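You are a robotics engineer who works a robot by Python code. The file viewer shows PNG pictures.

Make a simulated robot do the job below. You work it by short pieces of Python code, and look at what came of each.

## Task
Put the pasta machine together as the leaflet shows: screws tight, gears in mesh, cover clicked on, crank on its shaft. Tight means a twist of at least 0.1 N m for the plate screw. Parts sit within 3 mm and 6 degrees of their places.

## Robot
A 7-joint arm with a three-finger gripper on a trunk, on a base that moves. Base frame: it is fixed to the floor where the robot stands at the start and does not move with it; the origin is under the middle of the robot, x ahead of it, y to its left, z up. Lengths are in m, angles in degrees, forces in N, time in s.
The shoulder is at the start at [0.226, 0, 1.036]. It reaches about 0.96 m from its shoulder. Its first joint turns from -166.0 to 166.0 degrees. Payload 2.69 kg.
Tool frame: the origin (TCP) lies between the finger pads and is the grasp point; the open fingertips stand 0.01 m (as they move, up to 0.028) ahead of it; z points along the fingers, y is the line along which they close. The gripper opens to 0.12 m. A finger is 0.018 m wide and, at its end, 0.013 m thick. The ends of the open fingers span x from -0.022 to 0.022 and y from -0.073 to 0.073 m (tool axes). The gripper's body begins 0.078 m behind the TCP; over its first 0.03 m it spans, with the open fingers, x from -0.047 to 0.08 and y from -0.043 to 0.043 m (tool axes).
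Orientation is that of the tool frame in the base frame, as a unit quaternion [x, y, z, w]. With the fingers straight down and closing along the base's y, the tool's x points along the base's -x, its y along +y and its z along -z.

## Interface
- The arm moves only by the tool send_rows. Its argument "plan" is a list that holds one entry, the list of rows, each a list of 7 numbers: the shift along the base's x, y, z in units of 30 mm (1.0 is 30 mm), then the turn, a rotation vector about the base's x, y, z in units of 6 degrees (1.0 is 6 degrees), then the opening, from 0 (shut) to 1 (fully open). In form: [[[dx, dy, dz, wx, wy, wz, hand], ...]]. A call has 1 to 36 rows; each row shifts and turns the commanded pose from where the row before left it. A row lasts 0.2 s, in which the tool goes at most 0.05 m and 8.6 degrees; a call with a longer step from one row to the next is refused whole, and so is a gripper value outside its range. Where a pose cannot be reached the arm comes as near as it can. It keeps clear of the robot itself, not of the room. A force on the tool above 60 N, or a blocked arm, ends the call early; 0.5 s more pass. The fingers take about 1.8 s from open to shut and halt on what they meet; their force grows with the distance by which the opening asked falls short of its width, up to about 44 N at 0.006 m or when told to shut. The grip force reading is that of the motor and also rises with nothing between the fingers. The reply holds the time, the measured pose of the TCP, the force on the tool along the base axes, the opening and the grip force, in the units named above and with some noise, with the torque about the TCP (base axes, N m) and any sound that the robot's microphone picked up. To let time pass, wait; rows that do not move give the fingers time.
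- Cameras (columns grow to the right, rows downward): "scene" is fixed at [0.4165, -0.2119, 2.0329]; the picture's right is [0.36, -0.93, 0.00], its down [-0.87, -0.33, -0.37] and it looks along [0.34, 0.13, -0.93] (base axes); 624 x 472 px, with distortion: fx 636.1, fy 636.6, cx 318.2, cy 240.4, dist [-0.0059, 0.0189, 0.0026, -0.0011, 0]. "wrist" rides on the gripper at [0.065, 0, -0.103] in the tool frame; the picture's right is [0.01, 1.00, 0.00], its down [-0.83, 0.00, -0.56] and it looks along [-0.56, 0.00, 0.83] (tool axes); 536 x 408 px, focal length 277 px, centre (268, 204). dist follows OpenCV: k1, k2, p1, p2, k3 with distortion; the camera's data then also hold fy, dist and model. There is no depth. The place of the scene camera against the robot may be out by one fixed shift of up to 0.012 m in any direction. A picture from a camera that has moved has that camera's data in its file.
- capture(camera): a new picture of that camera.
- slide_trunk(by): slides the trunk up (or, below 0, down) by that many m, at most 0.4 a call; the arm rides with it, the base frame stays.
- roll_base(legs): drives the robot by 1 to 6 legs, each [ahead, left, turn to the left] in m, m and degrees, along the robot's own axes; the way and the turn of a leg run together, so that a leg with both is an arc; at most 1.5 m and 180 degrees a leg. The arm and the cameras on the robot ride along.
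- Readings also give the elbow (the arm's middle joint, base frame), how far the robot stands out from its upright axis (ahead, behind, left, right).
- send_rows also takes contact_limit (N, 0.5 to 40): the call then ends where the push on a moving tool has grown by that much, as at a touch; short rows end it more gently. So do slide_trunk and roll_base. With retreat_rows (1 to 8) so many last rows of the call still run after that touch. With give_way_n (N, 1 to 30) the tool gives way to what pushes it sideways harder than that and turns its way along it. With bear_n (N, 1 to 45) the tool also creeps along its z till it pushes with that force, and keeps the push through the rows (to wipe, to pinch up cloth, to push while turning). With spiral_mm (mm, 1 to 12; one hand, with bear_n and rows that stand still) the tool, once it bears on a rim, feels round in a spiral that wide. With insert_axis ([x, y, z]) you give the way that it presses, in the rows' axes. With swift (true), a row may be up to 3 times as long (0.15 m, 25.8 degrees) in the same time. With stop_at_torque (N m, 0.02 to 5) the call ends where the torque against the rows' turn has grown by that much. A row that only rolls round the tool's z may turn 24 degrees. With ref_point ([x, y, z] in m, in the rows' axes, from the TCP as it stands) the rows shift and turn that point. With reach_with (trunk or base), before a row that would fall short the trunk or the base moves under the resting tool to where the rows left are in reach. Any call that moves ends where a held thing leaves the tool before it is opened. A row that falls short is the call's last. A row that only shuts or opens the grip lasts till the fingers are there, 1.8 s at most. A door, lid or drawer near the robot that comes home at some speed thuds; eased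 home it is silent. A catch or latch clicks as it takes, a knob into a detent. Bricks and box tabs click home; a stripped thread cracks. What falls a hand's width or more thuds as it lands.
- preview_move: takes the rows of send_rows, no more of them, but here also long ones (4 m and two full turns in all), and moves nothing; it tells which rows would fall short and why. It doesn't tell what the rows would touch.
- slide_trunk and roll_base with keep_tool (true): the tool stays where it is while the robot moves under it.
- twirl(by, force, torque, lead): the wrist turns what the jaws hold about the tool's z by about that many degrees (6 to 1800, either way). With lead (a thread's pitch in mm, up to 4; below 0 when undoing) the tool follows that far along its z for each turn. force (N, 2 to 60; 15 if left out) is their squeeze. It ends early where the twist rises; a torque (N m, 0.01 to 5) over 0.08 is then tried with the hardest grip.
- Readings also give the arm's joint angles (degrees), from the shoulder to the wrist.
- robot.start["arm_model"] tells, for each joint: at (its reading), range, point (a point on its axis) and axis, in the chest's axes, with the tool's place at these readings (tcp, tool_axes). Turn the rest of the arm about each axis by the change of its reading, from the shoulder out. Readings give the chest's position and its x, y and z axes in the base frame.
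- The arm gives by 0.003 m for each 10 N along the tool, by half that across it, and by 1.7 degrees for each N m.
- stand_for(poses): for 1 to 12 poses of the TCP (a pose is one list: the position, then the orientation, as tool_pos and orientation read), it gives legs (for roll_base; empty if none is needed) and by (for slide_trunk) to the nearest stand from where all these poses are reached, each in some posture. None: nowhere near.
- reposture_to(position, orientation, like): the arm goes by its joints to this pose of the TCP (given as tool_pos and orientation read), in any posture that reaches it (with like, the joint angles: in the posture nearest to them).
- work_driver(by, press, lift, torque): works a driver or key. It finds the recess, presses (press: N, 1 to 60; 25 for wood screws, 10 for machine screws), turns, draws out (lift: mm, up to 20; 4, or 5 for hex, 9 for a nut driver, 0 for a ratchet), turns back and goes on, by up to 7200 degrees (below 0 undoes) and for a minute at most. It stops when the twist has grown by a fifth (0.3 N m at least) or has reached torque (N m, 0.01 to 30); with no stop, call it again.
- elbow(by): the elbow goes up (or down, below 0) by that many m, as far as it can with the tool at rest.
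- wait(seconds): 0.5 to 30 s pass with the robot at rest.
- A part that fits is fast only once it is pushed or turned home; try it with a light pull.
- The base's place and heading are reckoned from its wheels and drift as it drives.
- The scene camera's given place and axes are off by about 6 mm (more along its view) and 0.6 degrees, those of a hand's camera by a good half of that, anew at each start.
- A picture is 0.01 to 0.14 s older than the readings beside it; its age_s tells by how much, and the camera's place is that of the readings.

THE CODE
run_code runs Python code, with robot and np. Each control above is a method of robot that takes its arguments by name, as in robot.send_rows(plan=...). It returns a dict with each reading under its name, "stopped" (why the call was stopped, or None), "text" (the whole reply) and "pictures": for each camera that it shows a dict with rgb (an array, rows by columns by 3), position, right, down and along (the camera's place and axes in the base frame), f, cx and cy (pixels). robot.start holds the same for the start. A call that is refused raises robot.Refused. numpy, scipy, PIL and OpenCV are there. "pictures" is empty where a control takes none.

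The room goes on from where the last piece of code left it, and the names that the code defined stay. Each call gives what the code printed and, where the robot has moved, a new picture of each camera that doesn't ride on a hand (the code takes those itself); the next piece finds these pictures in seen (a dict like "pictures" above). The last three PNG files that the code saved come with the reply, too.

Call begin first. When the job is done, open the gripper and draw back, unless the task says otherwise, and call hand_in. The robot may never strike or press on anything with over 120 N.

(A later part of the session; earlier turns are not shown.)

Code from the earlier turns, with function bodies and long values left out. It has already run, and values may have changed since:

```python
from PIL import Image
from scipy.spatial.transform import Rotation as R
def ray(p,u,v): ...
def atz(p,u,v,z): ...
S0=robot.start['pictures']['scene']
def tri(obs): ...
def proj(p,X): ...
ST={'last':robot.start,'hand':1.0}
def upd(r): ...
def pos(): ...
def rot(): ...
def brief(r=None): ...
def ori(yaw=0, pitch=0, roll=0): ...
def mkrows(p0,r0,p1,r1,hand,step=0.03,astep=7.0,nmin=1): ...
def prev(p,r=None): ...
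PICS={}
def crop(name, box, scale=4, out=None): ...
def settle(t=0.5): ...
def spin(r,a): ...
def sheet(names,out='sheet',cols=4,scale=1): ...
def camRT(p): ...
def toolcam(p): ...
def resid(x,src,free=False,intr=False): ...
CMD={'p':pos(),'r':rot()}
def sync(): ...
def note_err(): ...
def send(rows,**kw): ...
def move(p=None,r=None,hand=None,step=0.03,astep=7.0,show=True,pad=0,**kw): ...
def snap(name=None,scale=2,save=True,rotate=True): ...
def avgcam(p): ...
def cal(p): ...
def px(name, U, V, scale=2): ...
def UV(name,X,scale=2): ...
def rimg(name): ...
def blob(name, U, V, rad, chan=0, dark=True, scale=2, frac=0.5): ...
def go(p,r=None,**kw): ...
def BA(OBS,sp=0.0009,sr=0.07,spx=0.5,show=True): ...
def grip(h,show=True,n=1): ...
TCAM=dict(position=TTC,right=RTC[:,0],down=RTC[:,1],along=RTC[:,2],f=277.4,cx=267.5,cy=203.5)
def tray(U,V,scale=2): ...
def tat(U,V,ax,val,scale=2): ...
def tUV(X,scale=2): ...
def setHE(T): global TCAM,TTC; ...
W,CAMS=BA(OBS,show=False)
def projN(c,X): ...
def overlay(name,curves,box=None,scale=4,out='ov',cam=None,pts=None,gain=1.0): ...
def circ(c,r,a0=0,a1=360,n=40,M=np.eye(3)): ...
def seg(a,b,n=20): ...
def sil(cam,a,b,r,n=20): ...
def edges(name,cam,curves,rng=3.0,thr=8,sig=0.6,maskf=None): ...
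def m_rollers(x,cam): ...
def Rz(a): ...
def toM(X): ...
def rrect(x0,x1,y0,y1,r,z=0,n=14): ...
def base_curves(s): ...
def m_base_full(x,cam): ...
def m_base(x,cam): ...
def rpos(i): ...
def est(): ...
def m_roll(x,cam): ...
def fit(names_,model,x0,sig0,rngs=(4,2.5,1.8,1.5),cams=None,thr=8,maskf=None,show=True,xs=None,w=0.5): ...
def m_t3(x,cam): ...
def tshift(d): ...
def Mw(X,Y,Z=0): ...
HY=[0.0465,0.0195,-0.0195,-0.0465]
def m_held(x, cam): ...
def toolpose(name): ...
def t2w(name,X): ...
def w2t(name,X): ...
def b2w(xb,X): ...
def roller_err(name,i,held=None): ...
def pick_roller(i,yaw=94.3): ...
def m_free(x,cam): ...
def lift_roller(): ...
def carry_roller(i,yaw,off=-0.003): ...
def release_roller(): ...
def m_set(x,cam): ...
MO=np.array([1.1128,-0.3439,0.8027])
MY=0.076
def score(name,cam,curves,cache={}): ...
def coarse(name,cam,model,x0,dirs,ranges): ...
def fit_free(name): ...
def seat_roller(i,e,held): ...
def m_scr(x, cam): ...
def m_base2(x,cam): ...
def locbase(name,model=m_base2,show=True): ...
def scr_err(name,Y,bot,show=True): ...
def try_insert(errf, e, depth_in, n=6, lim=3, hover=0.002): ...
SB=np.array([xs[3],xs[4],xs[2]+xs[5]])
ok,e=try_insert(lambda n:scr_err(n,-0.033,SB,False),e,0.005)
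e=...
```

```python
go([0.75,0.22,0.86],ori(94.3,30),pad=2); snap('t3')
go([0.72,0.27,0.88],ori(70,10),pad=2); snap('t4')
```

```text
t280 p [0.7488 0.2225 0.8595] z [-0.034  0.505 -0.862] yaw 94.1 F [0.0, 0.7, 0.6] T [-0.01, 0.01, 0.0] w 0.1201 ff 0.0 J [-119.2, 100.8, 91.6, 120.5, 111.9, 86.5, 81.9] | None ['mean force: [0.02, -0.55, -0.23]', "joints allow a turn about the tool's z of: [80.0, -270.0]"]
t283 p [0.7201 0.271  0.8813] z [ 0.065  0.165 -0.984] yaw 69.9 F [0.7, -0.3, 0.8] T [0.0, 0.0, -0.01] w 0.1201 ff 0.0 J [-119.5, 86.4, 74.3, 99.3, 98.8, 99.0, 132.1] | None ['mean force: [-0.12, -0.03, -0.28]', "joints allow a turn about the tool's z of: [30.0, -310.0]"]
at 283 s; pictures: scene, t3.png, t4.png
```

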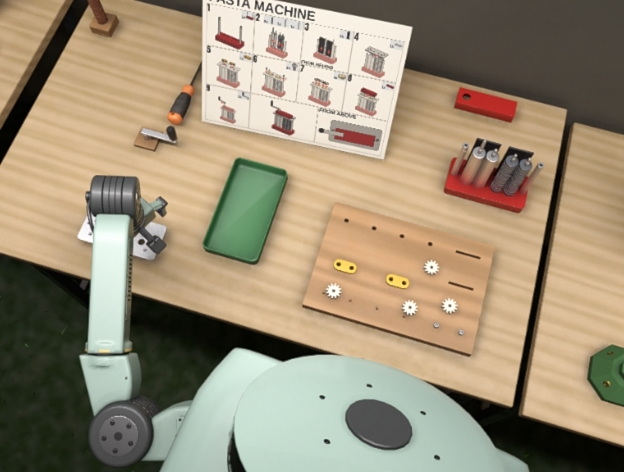

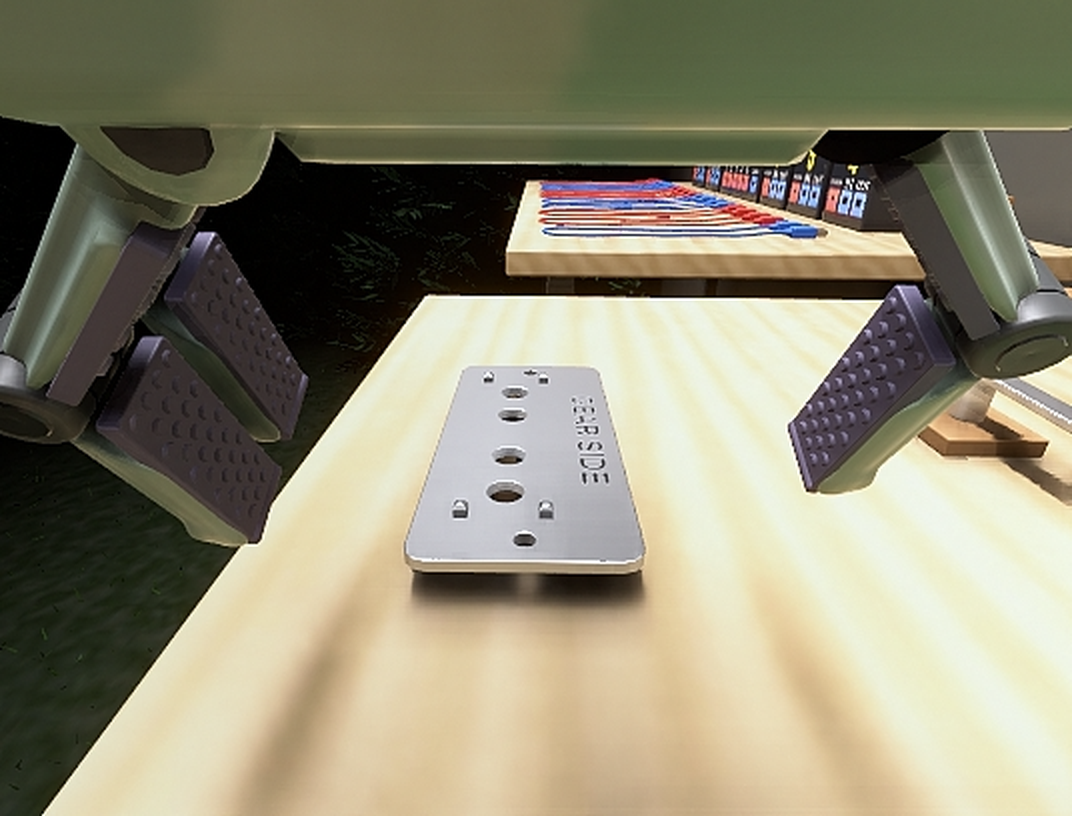

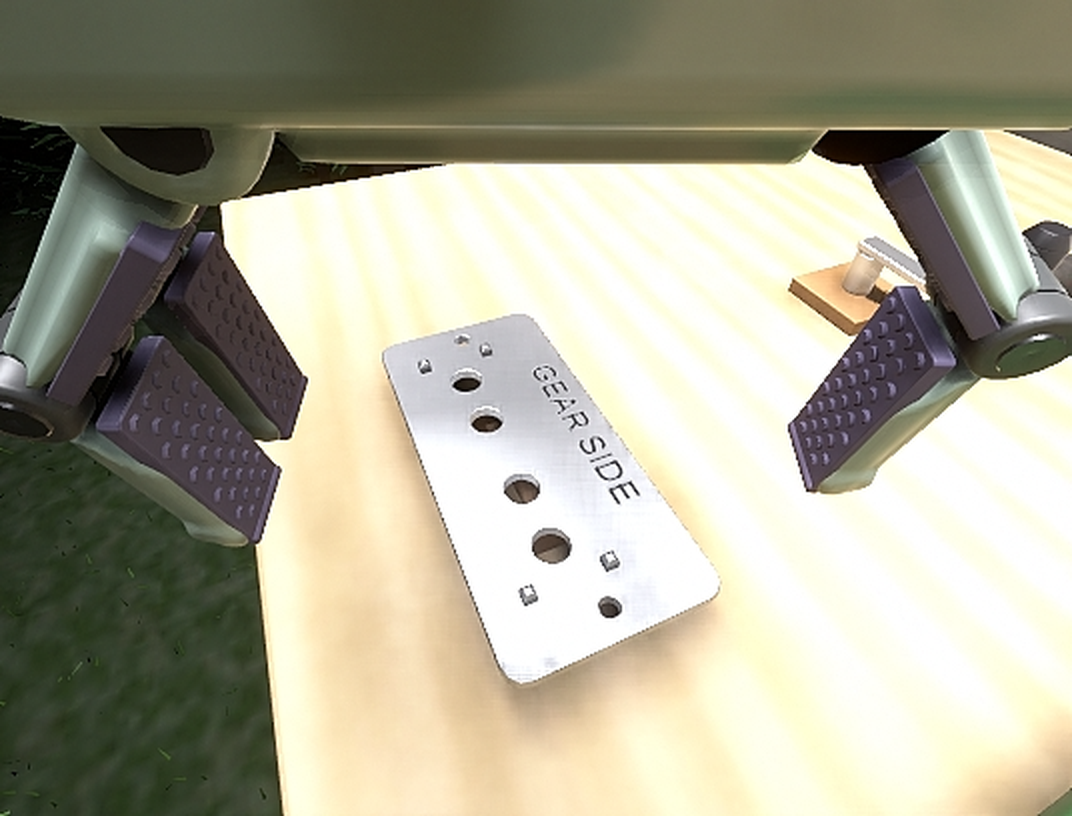

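```python
O2={'a':{'t1':(475,428),'t2':(492,503),'t3':(513,392),'t4':(467,380)},'b':{'t1':(471,476),'t2':(488,579),'t3':(512,414),'t4':(486,419)},
'c':{'t1':(465,556),'t2':(481,710),'t3':(508,455),'t4':(521,488)},'d':{'t1':(460,620),'t3':(505,491),'t4':(551,545)},
'sL':{'t1':(494,382),'t2':(516,436),'t3':(529,372),'t4':(462,339)},'sR':{'t1':(475,698),'t3':(524,538),'t4':(609,606)},
'p1':{'t1':(447,400),'t2':(452,464),'t3':(488,375),'t4':(424,364)},'p2':{'t1':(507,400),'t2':(534,464),'t3':(543,375),'t4':(485,348)},
'p3':{'t1':(418,657),'t3':(459,505),'t4':(528,592)},'p4':{'t1':(496,657),'t3':(546,506),'t4':(609,558)},
'tc':{'t3':(426,295),'t4':(221,201)},'blk':{'t1':(902,500),'t3':(947,441),'t4':(852,322)},'blkb':{'t3':(944,456),'t4':(850,335)}}
W2,_=BA(O2)
po=(W2['b']+W2['c'])/2; py=np.arctan2((W2['d']-W2['a'])[0],-(W2['d']-W2['a'])[1])
for k in W2: print(k,Rz(py).T@(W2[k]-po)*1000)
def plate_curves(s):
    hr,sr,sy,x0,x1,by=s
    o=[circ([0,y,0],hr,n=24) for y in HY]+[circ([0.008,y,0],sr,n=16) for y in(sy,-sy)]
    return o+rrect(x0,x1,-by,by,0.010)
def m_plate_full(x,cam): return [c@Rz(x[3]).T+x[:3] for c in plate_curves(x[4:])]
x,pts=fit(['t1','t2','t4'],m_plate_full,np.r_[po,py,0.0065,0.0035,0.075,-0.032,0.048,0.085],[.002]*3+[.02]+[.001]*6)
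overlay('t1',m_plate_full(x,None),(170,170,310,380),5,'ov1',pts=pts[0]); PX=x
```

```text
rms 0.7042346745655325
a [0.7231 0.3814 0.7975]
b [0.7251 0.3542 0.7981]
c [0.7279 0.3159 0.7975]
d [0.73   0.289  0.7978]
sL [0.7288 0.4103 0.7977]
sR [0.7399 0.2616 0.7983]
p1 [0.707  0.3942 0.8013]
p2 [0.7371 0.3967 0.8011]
p3 [0.7162 0.2734 0.8016]
p4 [0.7463 0.2759 0.8012]
tc [0.602  0.6582 0.7767]
blk [0.9317 0.3633 0.7889]
blkb [0.9369 0.3662 0.7793]
['t1', 't2', 't3', 't4'] [[ 0.1  0.2  1.3]
 [-0.2 -0.6  0. ]
 [ 0.2  0.8 -0.8]
 [-0.1 -0.3 -0.2]]
a [ 0.0544 46.4845 -0.2778]
b [ 0.0359 19.1984  0.2737]
c [ -0.0359 -19.1984  -0.2737]
d [  0.0544 -46.1344  -0.0352]
sL [ 7.9879 74.8861 -0.1434]
sR [  7.8504 -74.2258   0.5276]
p1 [-14.9663  60.4903   3.4973]
p2 [15.2223 60.7488  3.3106]
p3 [-14.937  -60.6941   3.8021]
p4 [ 15.2492 -60.3984   3.4045]
tc [-99.7903 331.6283 -21.1506]
blk [206.7395  12.7534  -8.905 ]
blkb [212.1844  15.2618 -18.5526]
fit n 548 med 0.26 inl 0.75 x*1e3 [727.  335.2 797.7  73.3   7.    3.6  74.8 -31.3  47.   84.8] sd [0.1 0.2 0.2 1.3 0.1 0.1 0.2 0.1 0.1 0.2]
at 283 s; pictures: ov1.png
```

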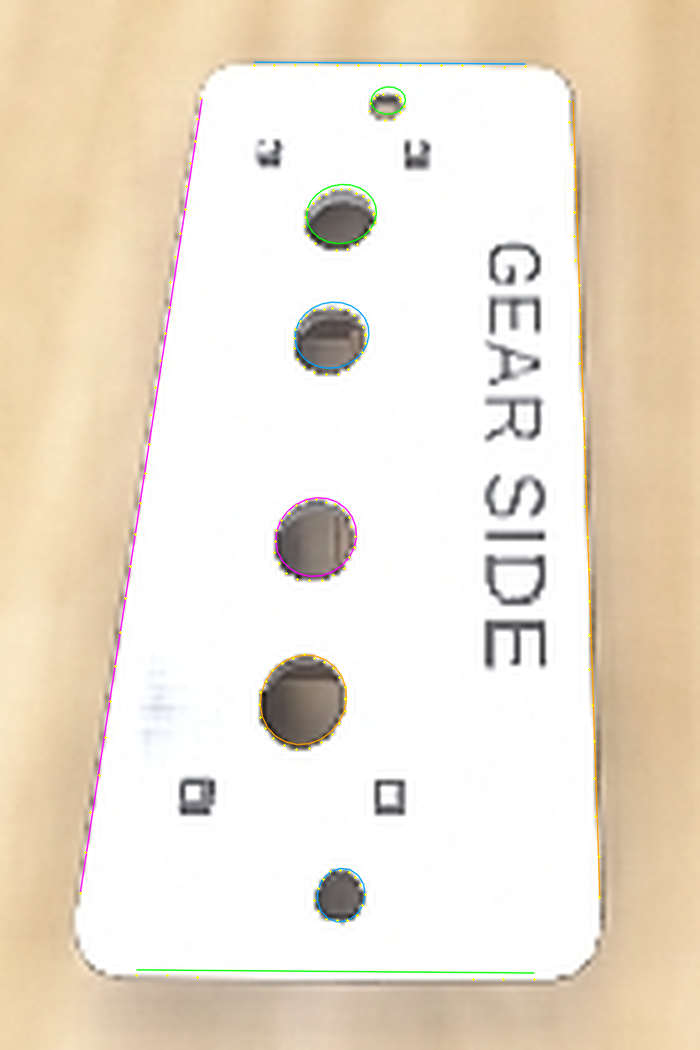

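```python
PS=[0.007,0.0036,0.0747,-0.0313,0.0472,0.0848]
pc=PX[:3]+Rz(PX[3])@[0.008,0,0]
go([pc[0],pc[1],0.88],ori(94.2),hand=0.87,show=False)
go([pc[0],pc[1],0.83],step=0.015,show=False)
go([pc[0],pc[1],0.812],step=0.005,pad=2,contact_limit=5); snap('t5')
# plate in the tool frame: X(machine) = -y(tool), Y(machine) = -x(tool)
MT=np.array([[0,-1,0],[-1,0,0],[0,0,-1.]])
def p2t(x,P): return (np.array(P)-[0.008,0,0])@MT.T@R.from_rotvec(x[3:6]).as_matrix().T+x[:3]
def m_pt(x,cam): return [p2t(x,c) for c in plate_curves(PS)]
def fit_pt(name,x0=[0,0,0.0143,0,0,0],sz=0.001):
    g=np.arange(-0.004,0.0041,0.001)
    xs=coarse(name,TCAM,m_pt,x0,[[1,0,0,0,0,0],[0,1,0,0,0,0]],[g,g])
    return fit(name,m_pt,x0,[.003,.003,sz,.005,.005,.02],cams=[TCAM],xs=xs,rngs=(2.5,1.8,1.5))
xp,pts=fit_pt('t5'); overlay('t5',m_pt(xp,None),None,3,'ov1',cam=TCAM,pts=pts[0]);
```

```text
t288 p [0.7376 0.3367 0.8127] z [-0.001 -0.001 -1.   ] yaw 94.3 F [0.1, 0.1, 0.8] T [0.0, 0.02, 0.0] w 0.1041 ff 0.0 J [-107.4, 85.3, 82.2, 72.0, 96.9, 96.1, 121.6] | None ['mean force: [0.23, -0.02, -0.27]', "joints allow a turn about the tool's z of: [50.0, -300.0]"]
fit n 173 med 0.26 inl 0.81 x*1e3 [ 1.9  0.8 15.1  0.6 -2.3 -2.4] sd [0.1 0.1 0.2 4.2 2.4 1.6]
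at 288 s; pictures: scene, t5.png, ov1.png
```

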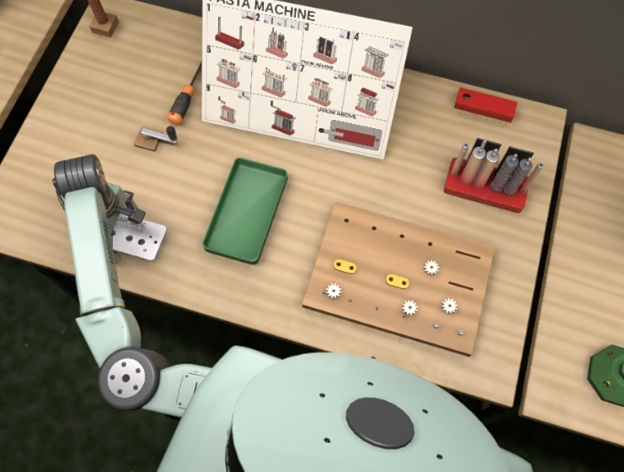

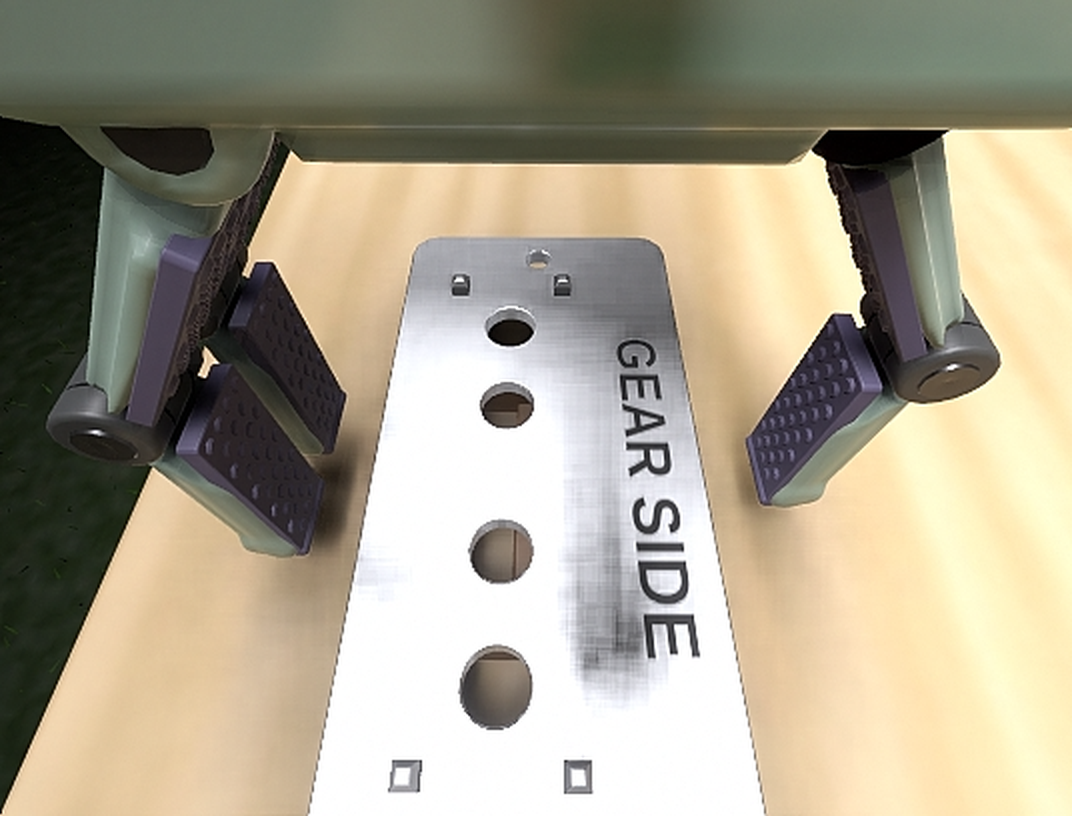

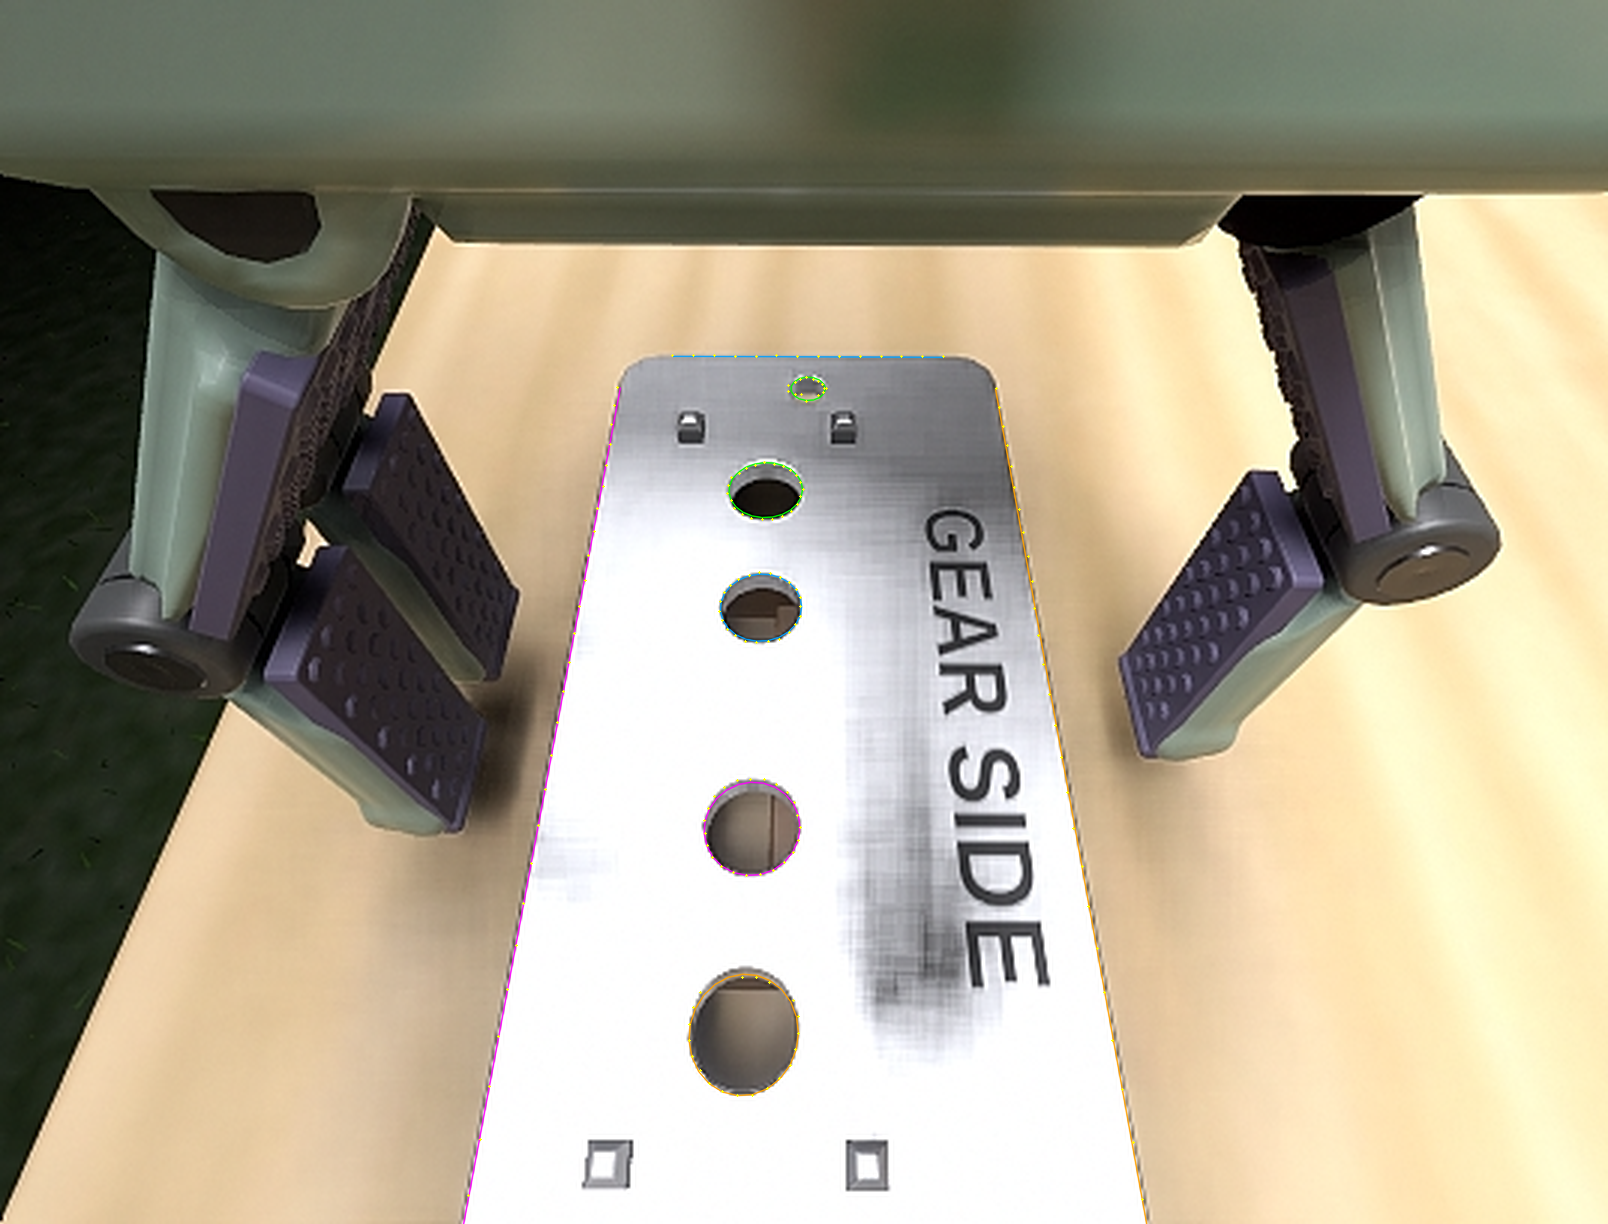

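```python
move(tshift([xp[0]+0.013,xp[1],0.001]),pad=2,show=False); snap('t5',save=False)
xp,pts=fit_pt('t5',[-0.013,0,0.014,0,0,0])
grip(0.70,n=2,show=False); grip(0.65,n=2); grip(0.55,n=4)
snap('t5',save=False); xp,pts=fit_pt('t5',[-0.013,0,0.014,0,0,0])
move(CMD['p']+[0,0,0.015],step=0.003,pad=3)
move(CMD['p']+[0,0,0.06],step=0.012,pad=3); snap('t6'); xp,pts=fit_pt('t6',[-0.013,0,0.014,0,0,0])
```

```text
fit n 186 med 0.30 inl 0.76 x*1e3 [-12.9   0.   13.7   0.7  -0.   -3.1] sd [0.1 0.1 0.2 4.1 2.2 1.5]
t291 p [0.7357 0.3232 0.8105] z [ 0. -0. -1.] yaw 94.1 F [-0.5, -0.4, 0.4] T [-0.04, -0.04, 0.03] w 0.0801 ff 6.7 J [-109.2, 84.9, 82.4, 76.6, 96.9, 96.2, 118.9] | None ['mean force: [0.32, -0.17, 0.13]', "joints allow a turn about the tool's z of: [50.0, -290.0]"]
t292 p [0.7357 0.3232 0.8106] z [ 0. -0. -1.] yaw 94.1 F [-0.8, 0.9, -0.9] T [-0.1, 0.01, 0.01] w 0.0801 ff 41.6 J [-109.2, 84.9, 82.4, 76.6, 96.9, 96.2, 118.9] | None ['mean force: [0.05, -0.02, 0.14]', "joints allow a turn about the tool's z of: [50.0, -290.0]"]
fit n 188 med 0.26 inl 0.75 x*1e3 [-12.9   0.1  13.9  -0.4  -0.1  -2.1] sd [0.1 0.1 0.2 4.1 2.2 1.4]
t294 p [0.7353 0.3221 0.8248] z [ 0. -0. -1.] yaw 94.1 F [-0.2, -0.5, -1.4] T [0.0, -0.01, 0.04] w 0.0801 ff 41.9 J [-109.2, 86.0, 81.6, 76.6, 95.9, 97.2, 118.9] | None ['mean force: [-0.24, 0.01, -1.6]', "joints allow a turn about the tool's z of: [50.0, -290.0]"]
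t296 p [0.7351 0.3246 0.8854] z [ 0. -0. -1.] yaw 94.1 F [0.0, -0.2, -2.3] T [0.02, -0.01, 0.05] w 0.0801 ff 41.7 J [-108.2, 90.9, 78.4, 74.6, 92.3, 101.4, 119.3] | None ['mean force: [0.38, 0.09, -1.51]', "joints allow a turn about the tool's z of: [50.0, -290.0]"]
fit n 189 med 0.30 inl 0.73 x*1e3 [-13.    0.1  14.   -0.7  -0.6  -2.4] sd [0.1 0.1 0.2 4.1 2.2 1.5]
at 296 s; pictures: scene, t6.png
```

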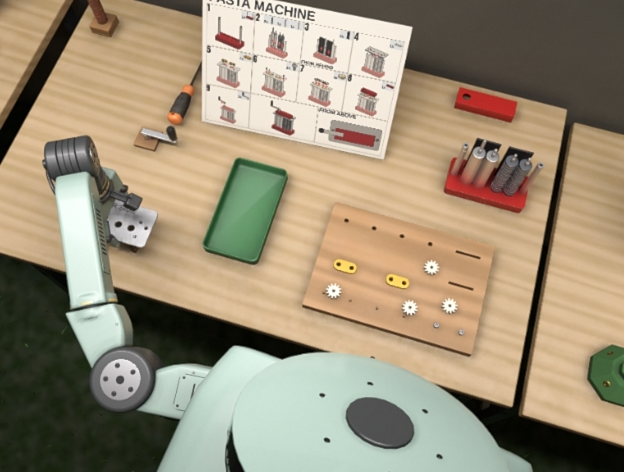

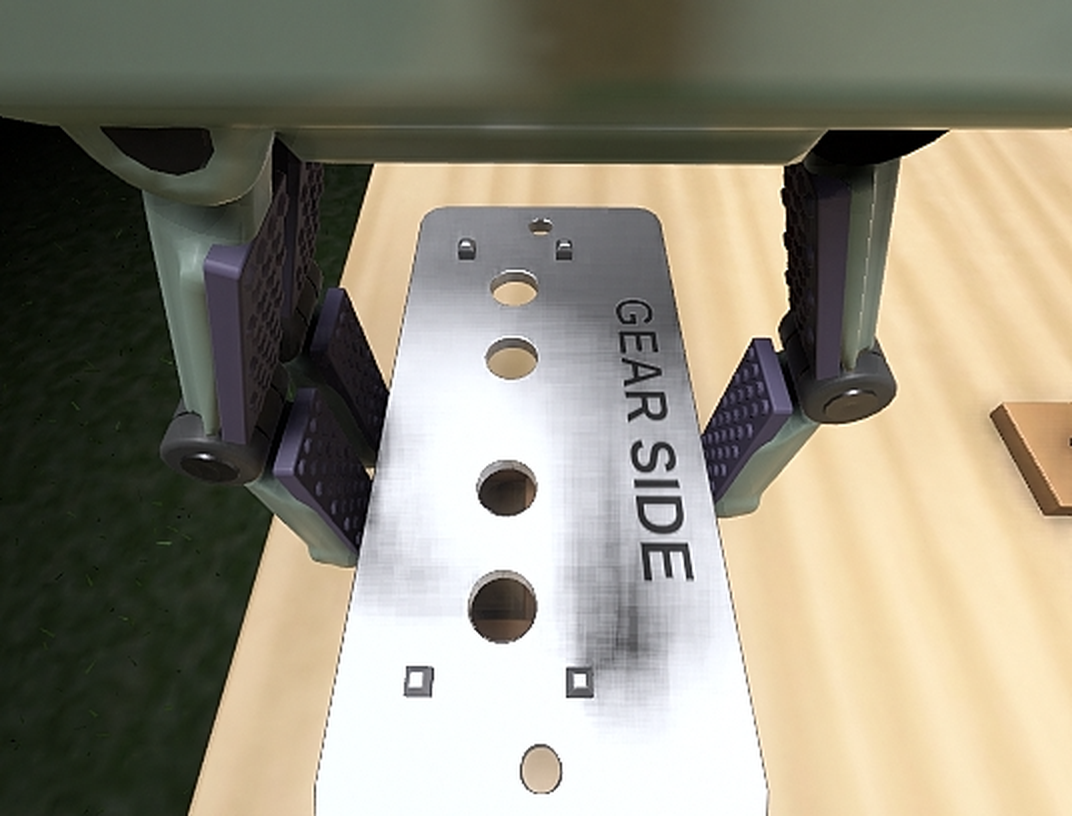

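```python
XP=xp.copy()
go([0.80,0.15,1.0],show=False,step=0.025)
go([0.90,-0.15,1.02],show=False,step=0.025)
go([1.0,-0.33,1.02],show=False,step=0.025)
tp=Mw(0.008,-0.013)
go([tp[0],tp[1],1.02],ori(94.4),show=False,step=0.02)
go([tp[0],tp[1],0.995],pad=2,step=0.01); snap('t7')
xp,_=fit_pt('t7',XP)
def shaft_curves(x):
    M=R.from_rotvec([x[4],x[5],0]).as_matrix()@Rz(x[3]); o=[]
    for k,y in enumerate(HY):
        o+=[circ([0,y,0.12],0.0124),circ([0,y,0.130],0.004),circ([0,y,0.165 if k==0 else 0.1435],0.003)]
    o+=[circ([0.008,y,0.12],r) for y in(0.0747,-0.0747) for r in(0.0061,0.0033)]
    return [q@M.T+x[:3] for q in o]
overlay('t7',shaft_curves(np.r_[MO,MY,0,0]),(180,90,360,408),4,'ov1');
print('plate origin - target',(t2w('t7',p2t(xp,[0,0,0]))-Mw(0,0,0.124))*1000)
```

```text
t306 p [ 1.1225 -0.356   0.9951] z [ 0. -0. -1.] yaw 94.1 F [1.0, -0.2, -1.9] T [-0.04, 0.01, 0.03] w 0.0801 ff 41.6 J [-28.4, 110.5, 87.5, 72.0, 71.1, 98.6, 40.1] | None ['mean force: [-0.19, 0.16, -1.36]', "joints allow a turn about the tool's z of: [130.0, -210.0]"]
fit n 190 med 0.26 inl 0.71 x*1e3 [-12.8   0.2  13.8  -0.8  -0.1  -3. ] sd [0.1 0.1 0.2 4.2 2.3 1.3]
plate origin - target [-0.31    0.4646 54.1269]
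at 306 s; pictures: scene, t7.png, ov1.png
```

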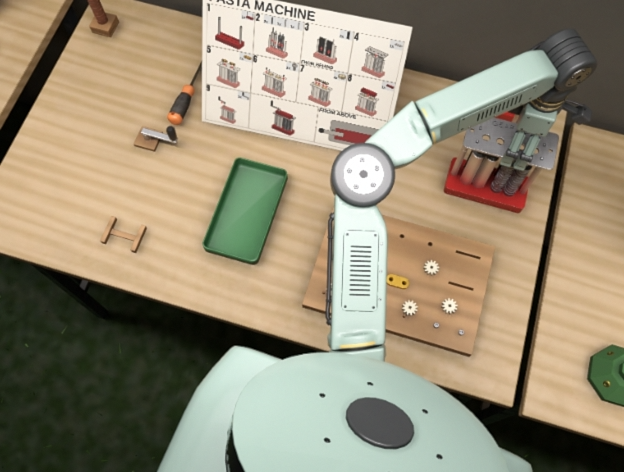

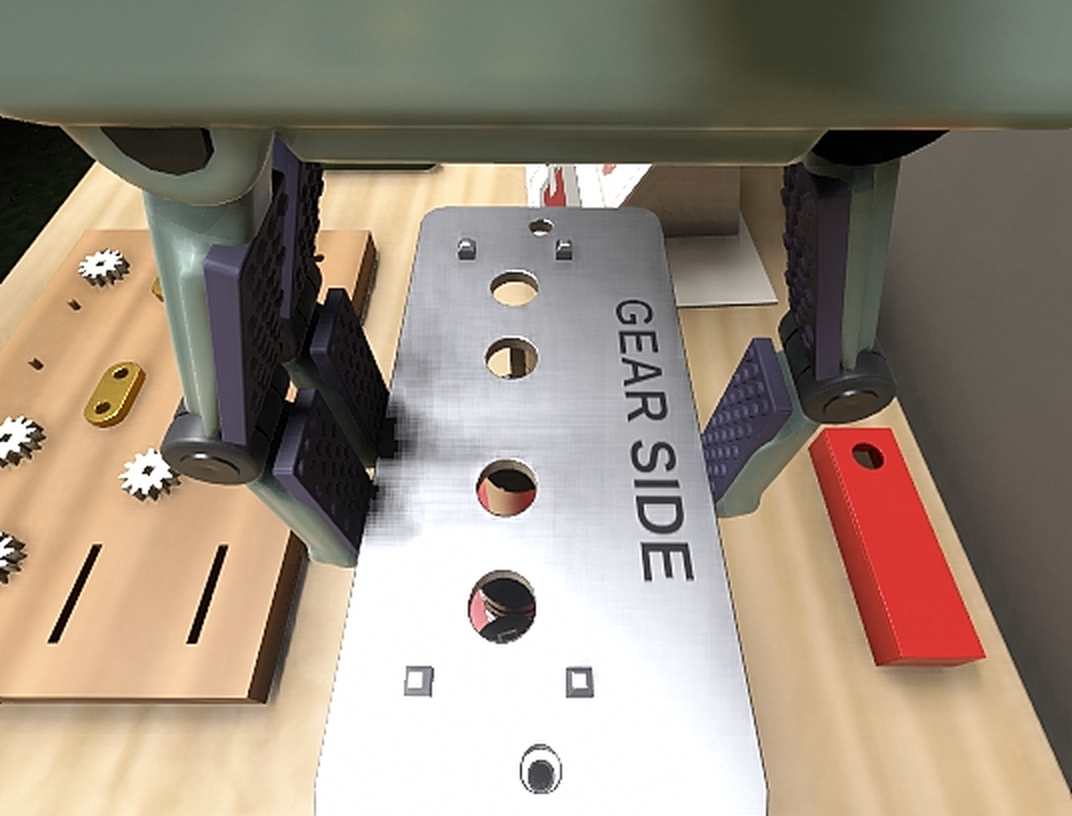

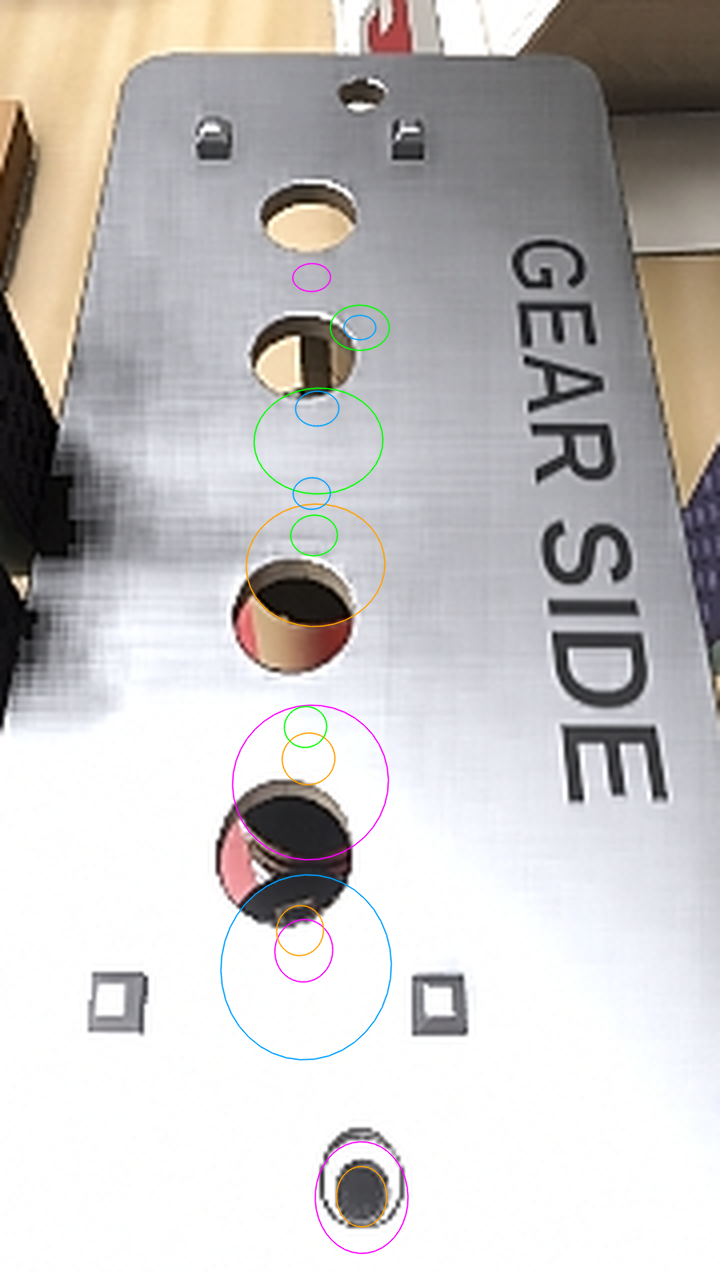

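```python
def plate_err(name):
    return Mw(0,0,0.124)-t2w(name,p2t(XP,[0,0,0]))
e=plate_err('t7')
for dz in(-0.018,-0.016,-0.016):
    r=move(CMD['p']+[0.6*e[0],0.6*e[1],dz],step=0.003,contact_limit=3,pad=1); snap('t8',save=False); e=plate_err('t8'); print(e*1000)
    if r['stopped']: break
overlay('t8',shaft_curves(np.r_[MO,MY,0,0]),(200,90,340,408),5,'ov1');
crop('t8',(200,90,340,408),5,'z1')
```

```text
t308 p [ 1.1233 -0.3567  0.9753] z [ 0. -0. -1.] yaw 94.1 F [-0.5, -0.5, -1.2] T [-0.03, -0.02, 0.03] w 0.0801 ff 41.8 J [-28.8, 109.2, 88.3, 73.5, 72.0, 97.0, 39.5] | None ["joints allow a turn about the tool's z of: [130.0, -210.0]"]
[ -0.4976   0.5647 -34.8108]
t310 p [ 1.1219 -0.3561  0.9598] z [ 0. -0. -1.] yaw 94.1 F [0.5, 0.4, -1.6] T [-0.04, -0.02, 0.02] w 0.0801 ff 41.6 J [-29.5, 108.1, 89.0, 75.1, 72.8, 95.6, 39.0] | None ["joints allow a turn about the tool's z of: [130.0, -210.0]"]
[ -0.3793  -0.3818 -18.9254]
t311 p [ 1.1226 -0.3553  0.9429] z [ 0. -0. -1.] yaw 94.1 F [0.0, 0.7, -1.7] T [0.0, 0.02, 0.01] w 0.0801 ff 41.5 J [-29.6, 106.9, 89.9, 75.9, 73.7, 94.3, 38.6] | None ["joints allow a turn about the tool's z of: [130.0, -210.0]"]
[-0.3297 -0.6954 -1.9636]
at 311 s; pictures: scene, ov1.png, z1.png
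```

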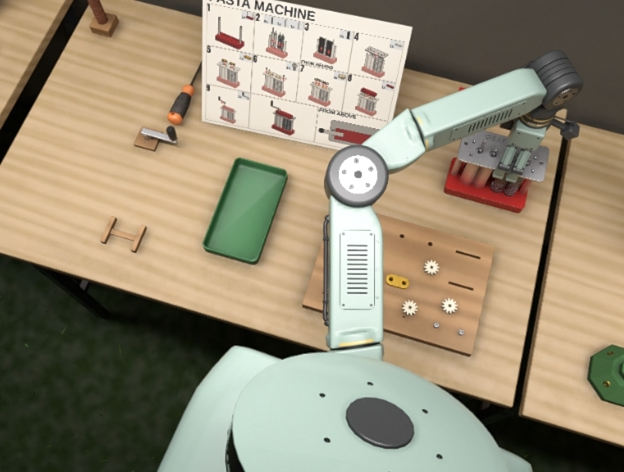

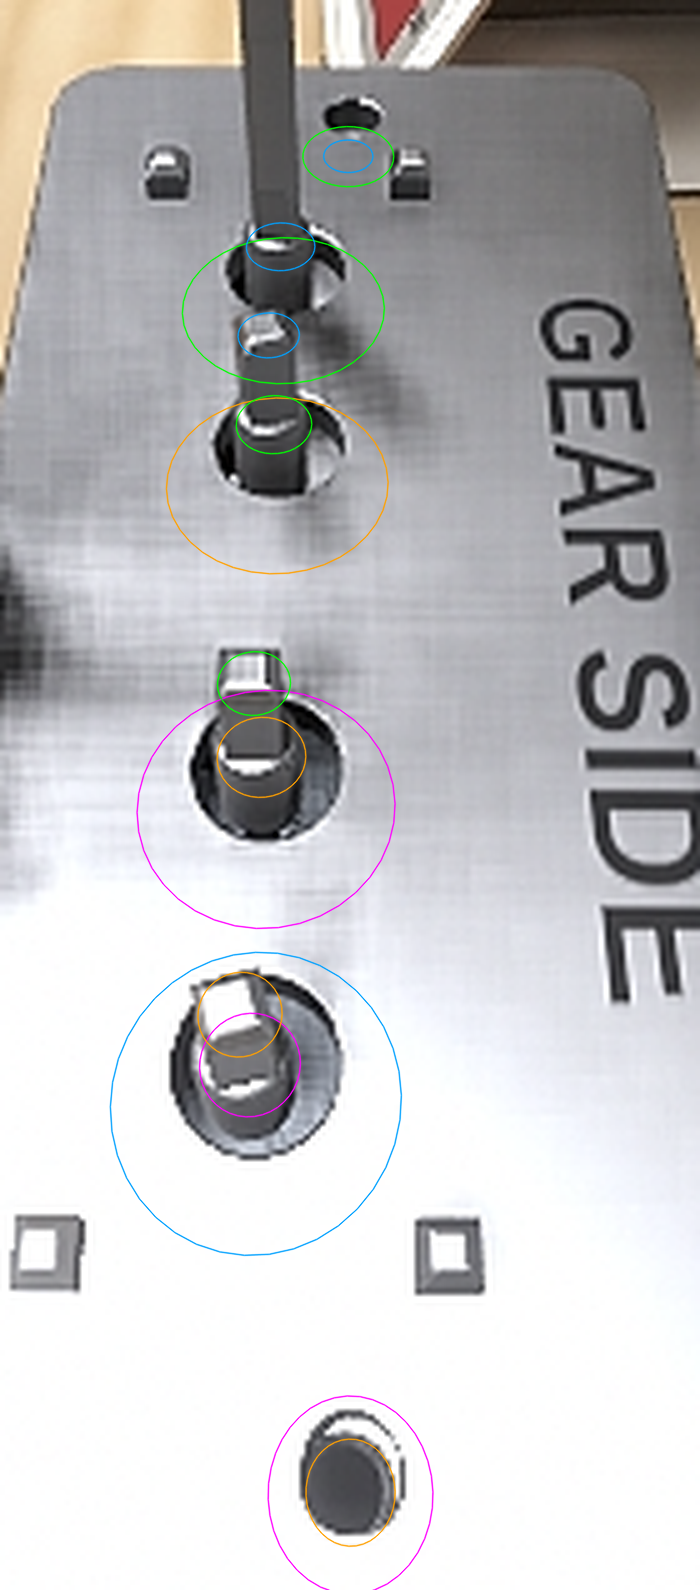

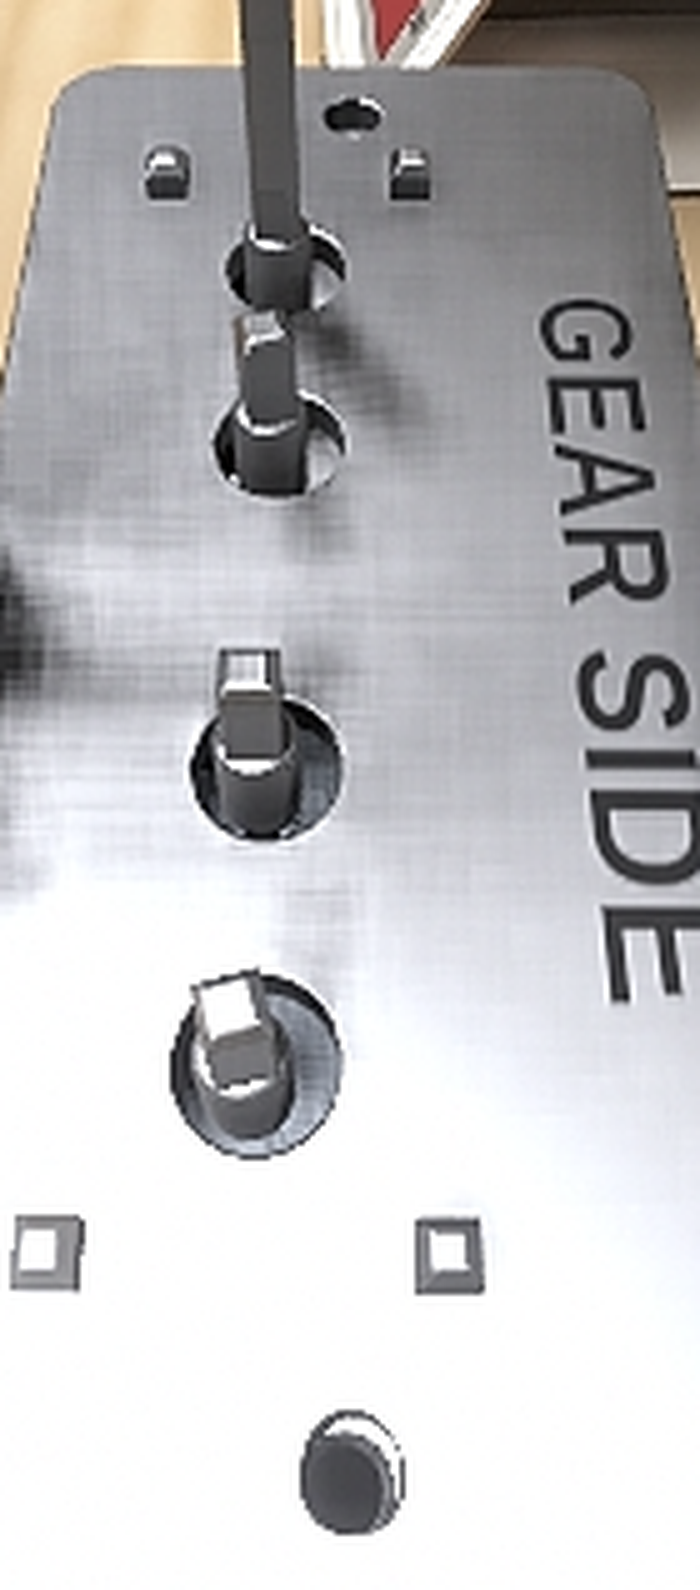

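```python
def plate_view(name):
    a=PICS[name]['rgb'][::-1,::-1]
    A=Image.fromarray(np.ascontiguousarray(a[365:405,250:290])).resize((640,640),Image.LANCZOS)
    B=Image.fromarray(np.ascontiguousarray((255*(a[100:200,235:290]/255.)**0.7).astype(np.uint8))).resize((550,1000),Image.LANCZOS)
    im=Image.new('RGB',(1200,1000)); im.paste(A,(0,0)); im.paste(B,(650,0)); im.save('z1.png')
move(CMD['p']+[-0.0004,-0.001,0],pad=2)
r=move(CMD['p']+[0,0,-0.005],step=0.0007,contact_limit=2.5); settle(); brief()
snap('t9',save=False); print(plate_err('t9')*1000); plate_view('t9'); xp,_=fit_pt('t9',XP)
```

```text
t312 p [ 1.1227 -0.3553  0.9429] z [ 0. -0. -1.] yaw 94.1 F [0.0, 0.6, -2.4] T [-0.03, -0.02, -0.05] w 0.0801 ff 41.7 J [-29.6, 106.9, 89.8, 75.9, 73.7, 94.3, 38.6] | None ['mean force: [0.16, -0.34, -1.88]', "joints allow a turn about the tool's z of: [130.0, -210.0]"]
t313 p [ 1.1224 -0.3556  0.9431] z [ 0. -0. -1.] yaw 94.1 F [-0.6, 0.6, -1.8] T [-0.02, -0.02, 0.0] w 0.0801 ff 41.9 J [-29.6, 106.9, 89.8, 76.0, 73.7, 94.3, 38.6] | stopped in row 3: the force on the tool changed by as much as was asked; the commanded pose now lies on the row's line, as far along as the tool got ["joints allow a turn about the tool's z of: [130.0, -210.0]", "stopped in row 3: the force on the tool changed by as much as was asked; the commanded pose now lies on the row's line, as far along as the tool got"]
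t314 p [ 1.1221 -0.355   0.9445] z [ 0. -0. -1.] yaw 94.0 F [0.5, 1.5, -1.6] T [-0.01, -0.04, -0.02] w 0.0801 ff 41.4 J [-29.6, 107.0, 89.7, 76.1, 73.6, 94.4, 38.4] | None ['mean force: [0.28, -0.01, -1.88]']
[ 0.2319 -0.469  -3.4183]
fit n 181 med 0.25 inl 0.73 x*1e3 [-12.8   0.2  13.9  -1.4   0.1  -3.4] sd [0.1 0.1 0.2 4.2 2.3 1.3]
at 313 s; pictures: scene, z1.png
```

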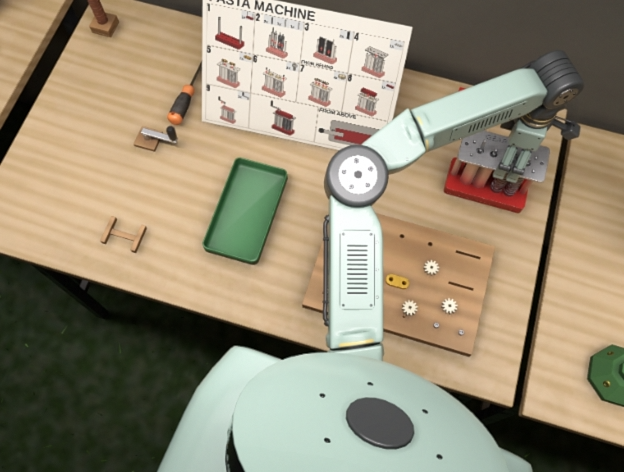

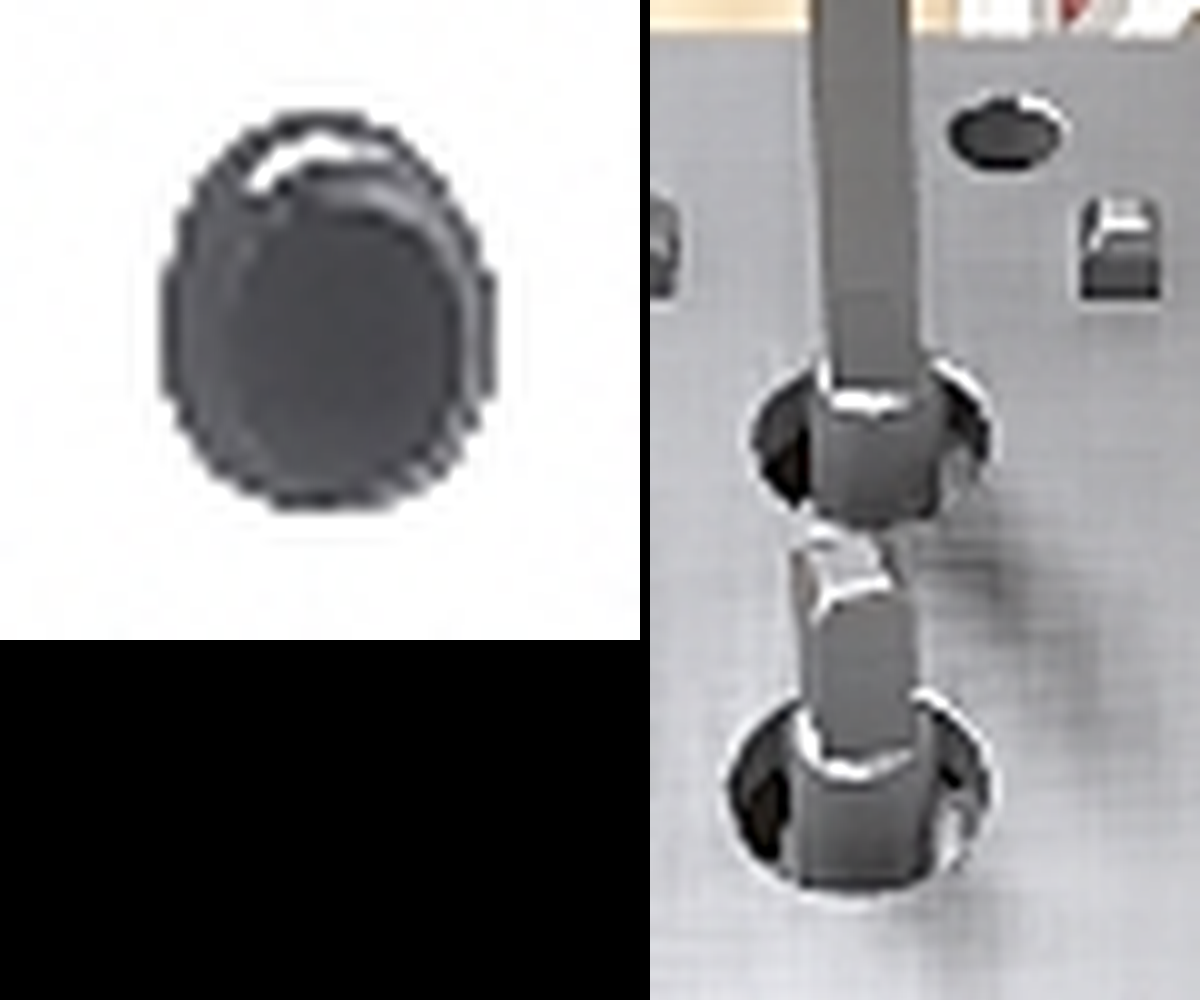

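```python
def mf():
    r=settle(); t=[l for l in r['text'].split('\n') if l.startswith('mean force')][0]
    return np.array(eval(t.split(':')[1]))
def step(d,show=True):
    move(CMD['p']+np.array(d),pad=3,show=False); r=ST['last']
    f=np.array(r.get('mean force',r['force']))
    if show: print('p',pos(),'F',f,'T',r['torque'],r['stopped'] or '')
    return f
step([0,-0.0008,0])
for k in range(6):
    f=step([0,0,-0.0007])
    if f[2]>0.5: break
snap('t9',save=False); print(plate_err('t9')*1000); plate_view('t9'); xp,_=fit_pt('t9',XP)
```

```text
p [ 1.1221 -0.3569  0.9457] F [ 0.02  0.04 -1.96] T [-0.02, 0.0, -0.01] 
p [ 1.1223 -0.356   0.9447] F [-0.27 -0.16 -1.58] T [-0.02, -0.02, 0.01] 
p [ 1.1226 -0.3559  0.9445] F [ 0.04 -0.02 -1.73] T [-0.03, -0.02, -0.02] 
p [ 1.1226 -0.3559  0.9446] F [ 0.07 -0.09 -1.67] T [-0.01, 0.0, 0.0] 
p [ 1.1223 -0.357   0.9427] F [ 0.17  0.24 -1.69] T [-0.04, 0.01, -0.01] 
p [ 1.1223 -0.357   0.9427] F [ 0.   -0.22  0.26] T [0.11, -0.03, -0.06] 
p [ 1.1232 -0.3566  0.9422] F [-0.3  -0.16  2.32] T [-0.25, -0.01, 0.0] 
[-0.132   1.1139 -2.4668]
fit n 175 med 0.28 inl 0.75 x*1e3 [-12.8   0.1  13.8  -1.2  -1.4  -3.2] sd [0.1 0.1 0.2 4.2 2.3 1.4]
at 320 s; pictures: scene, z1.png
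```

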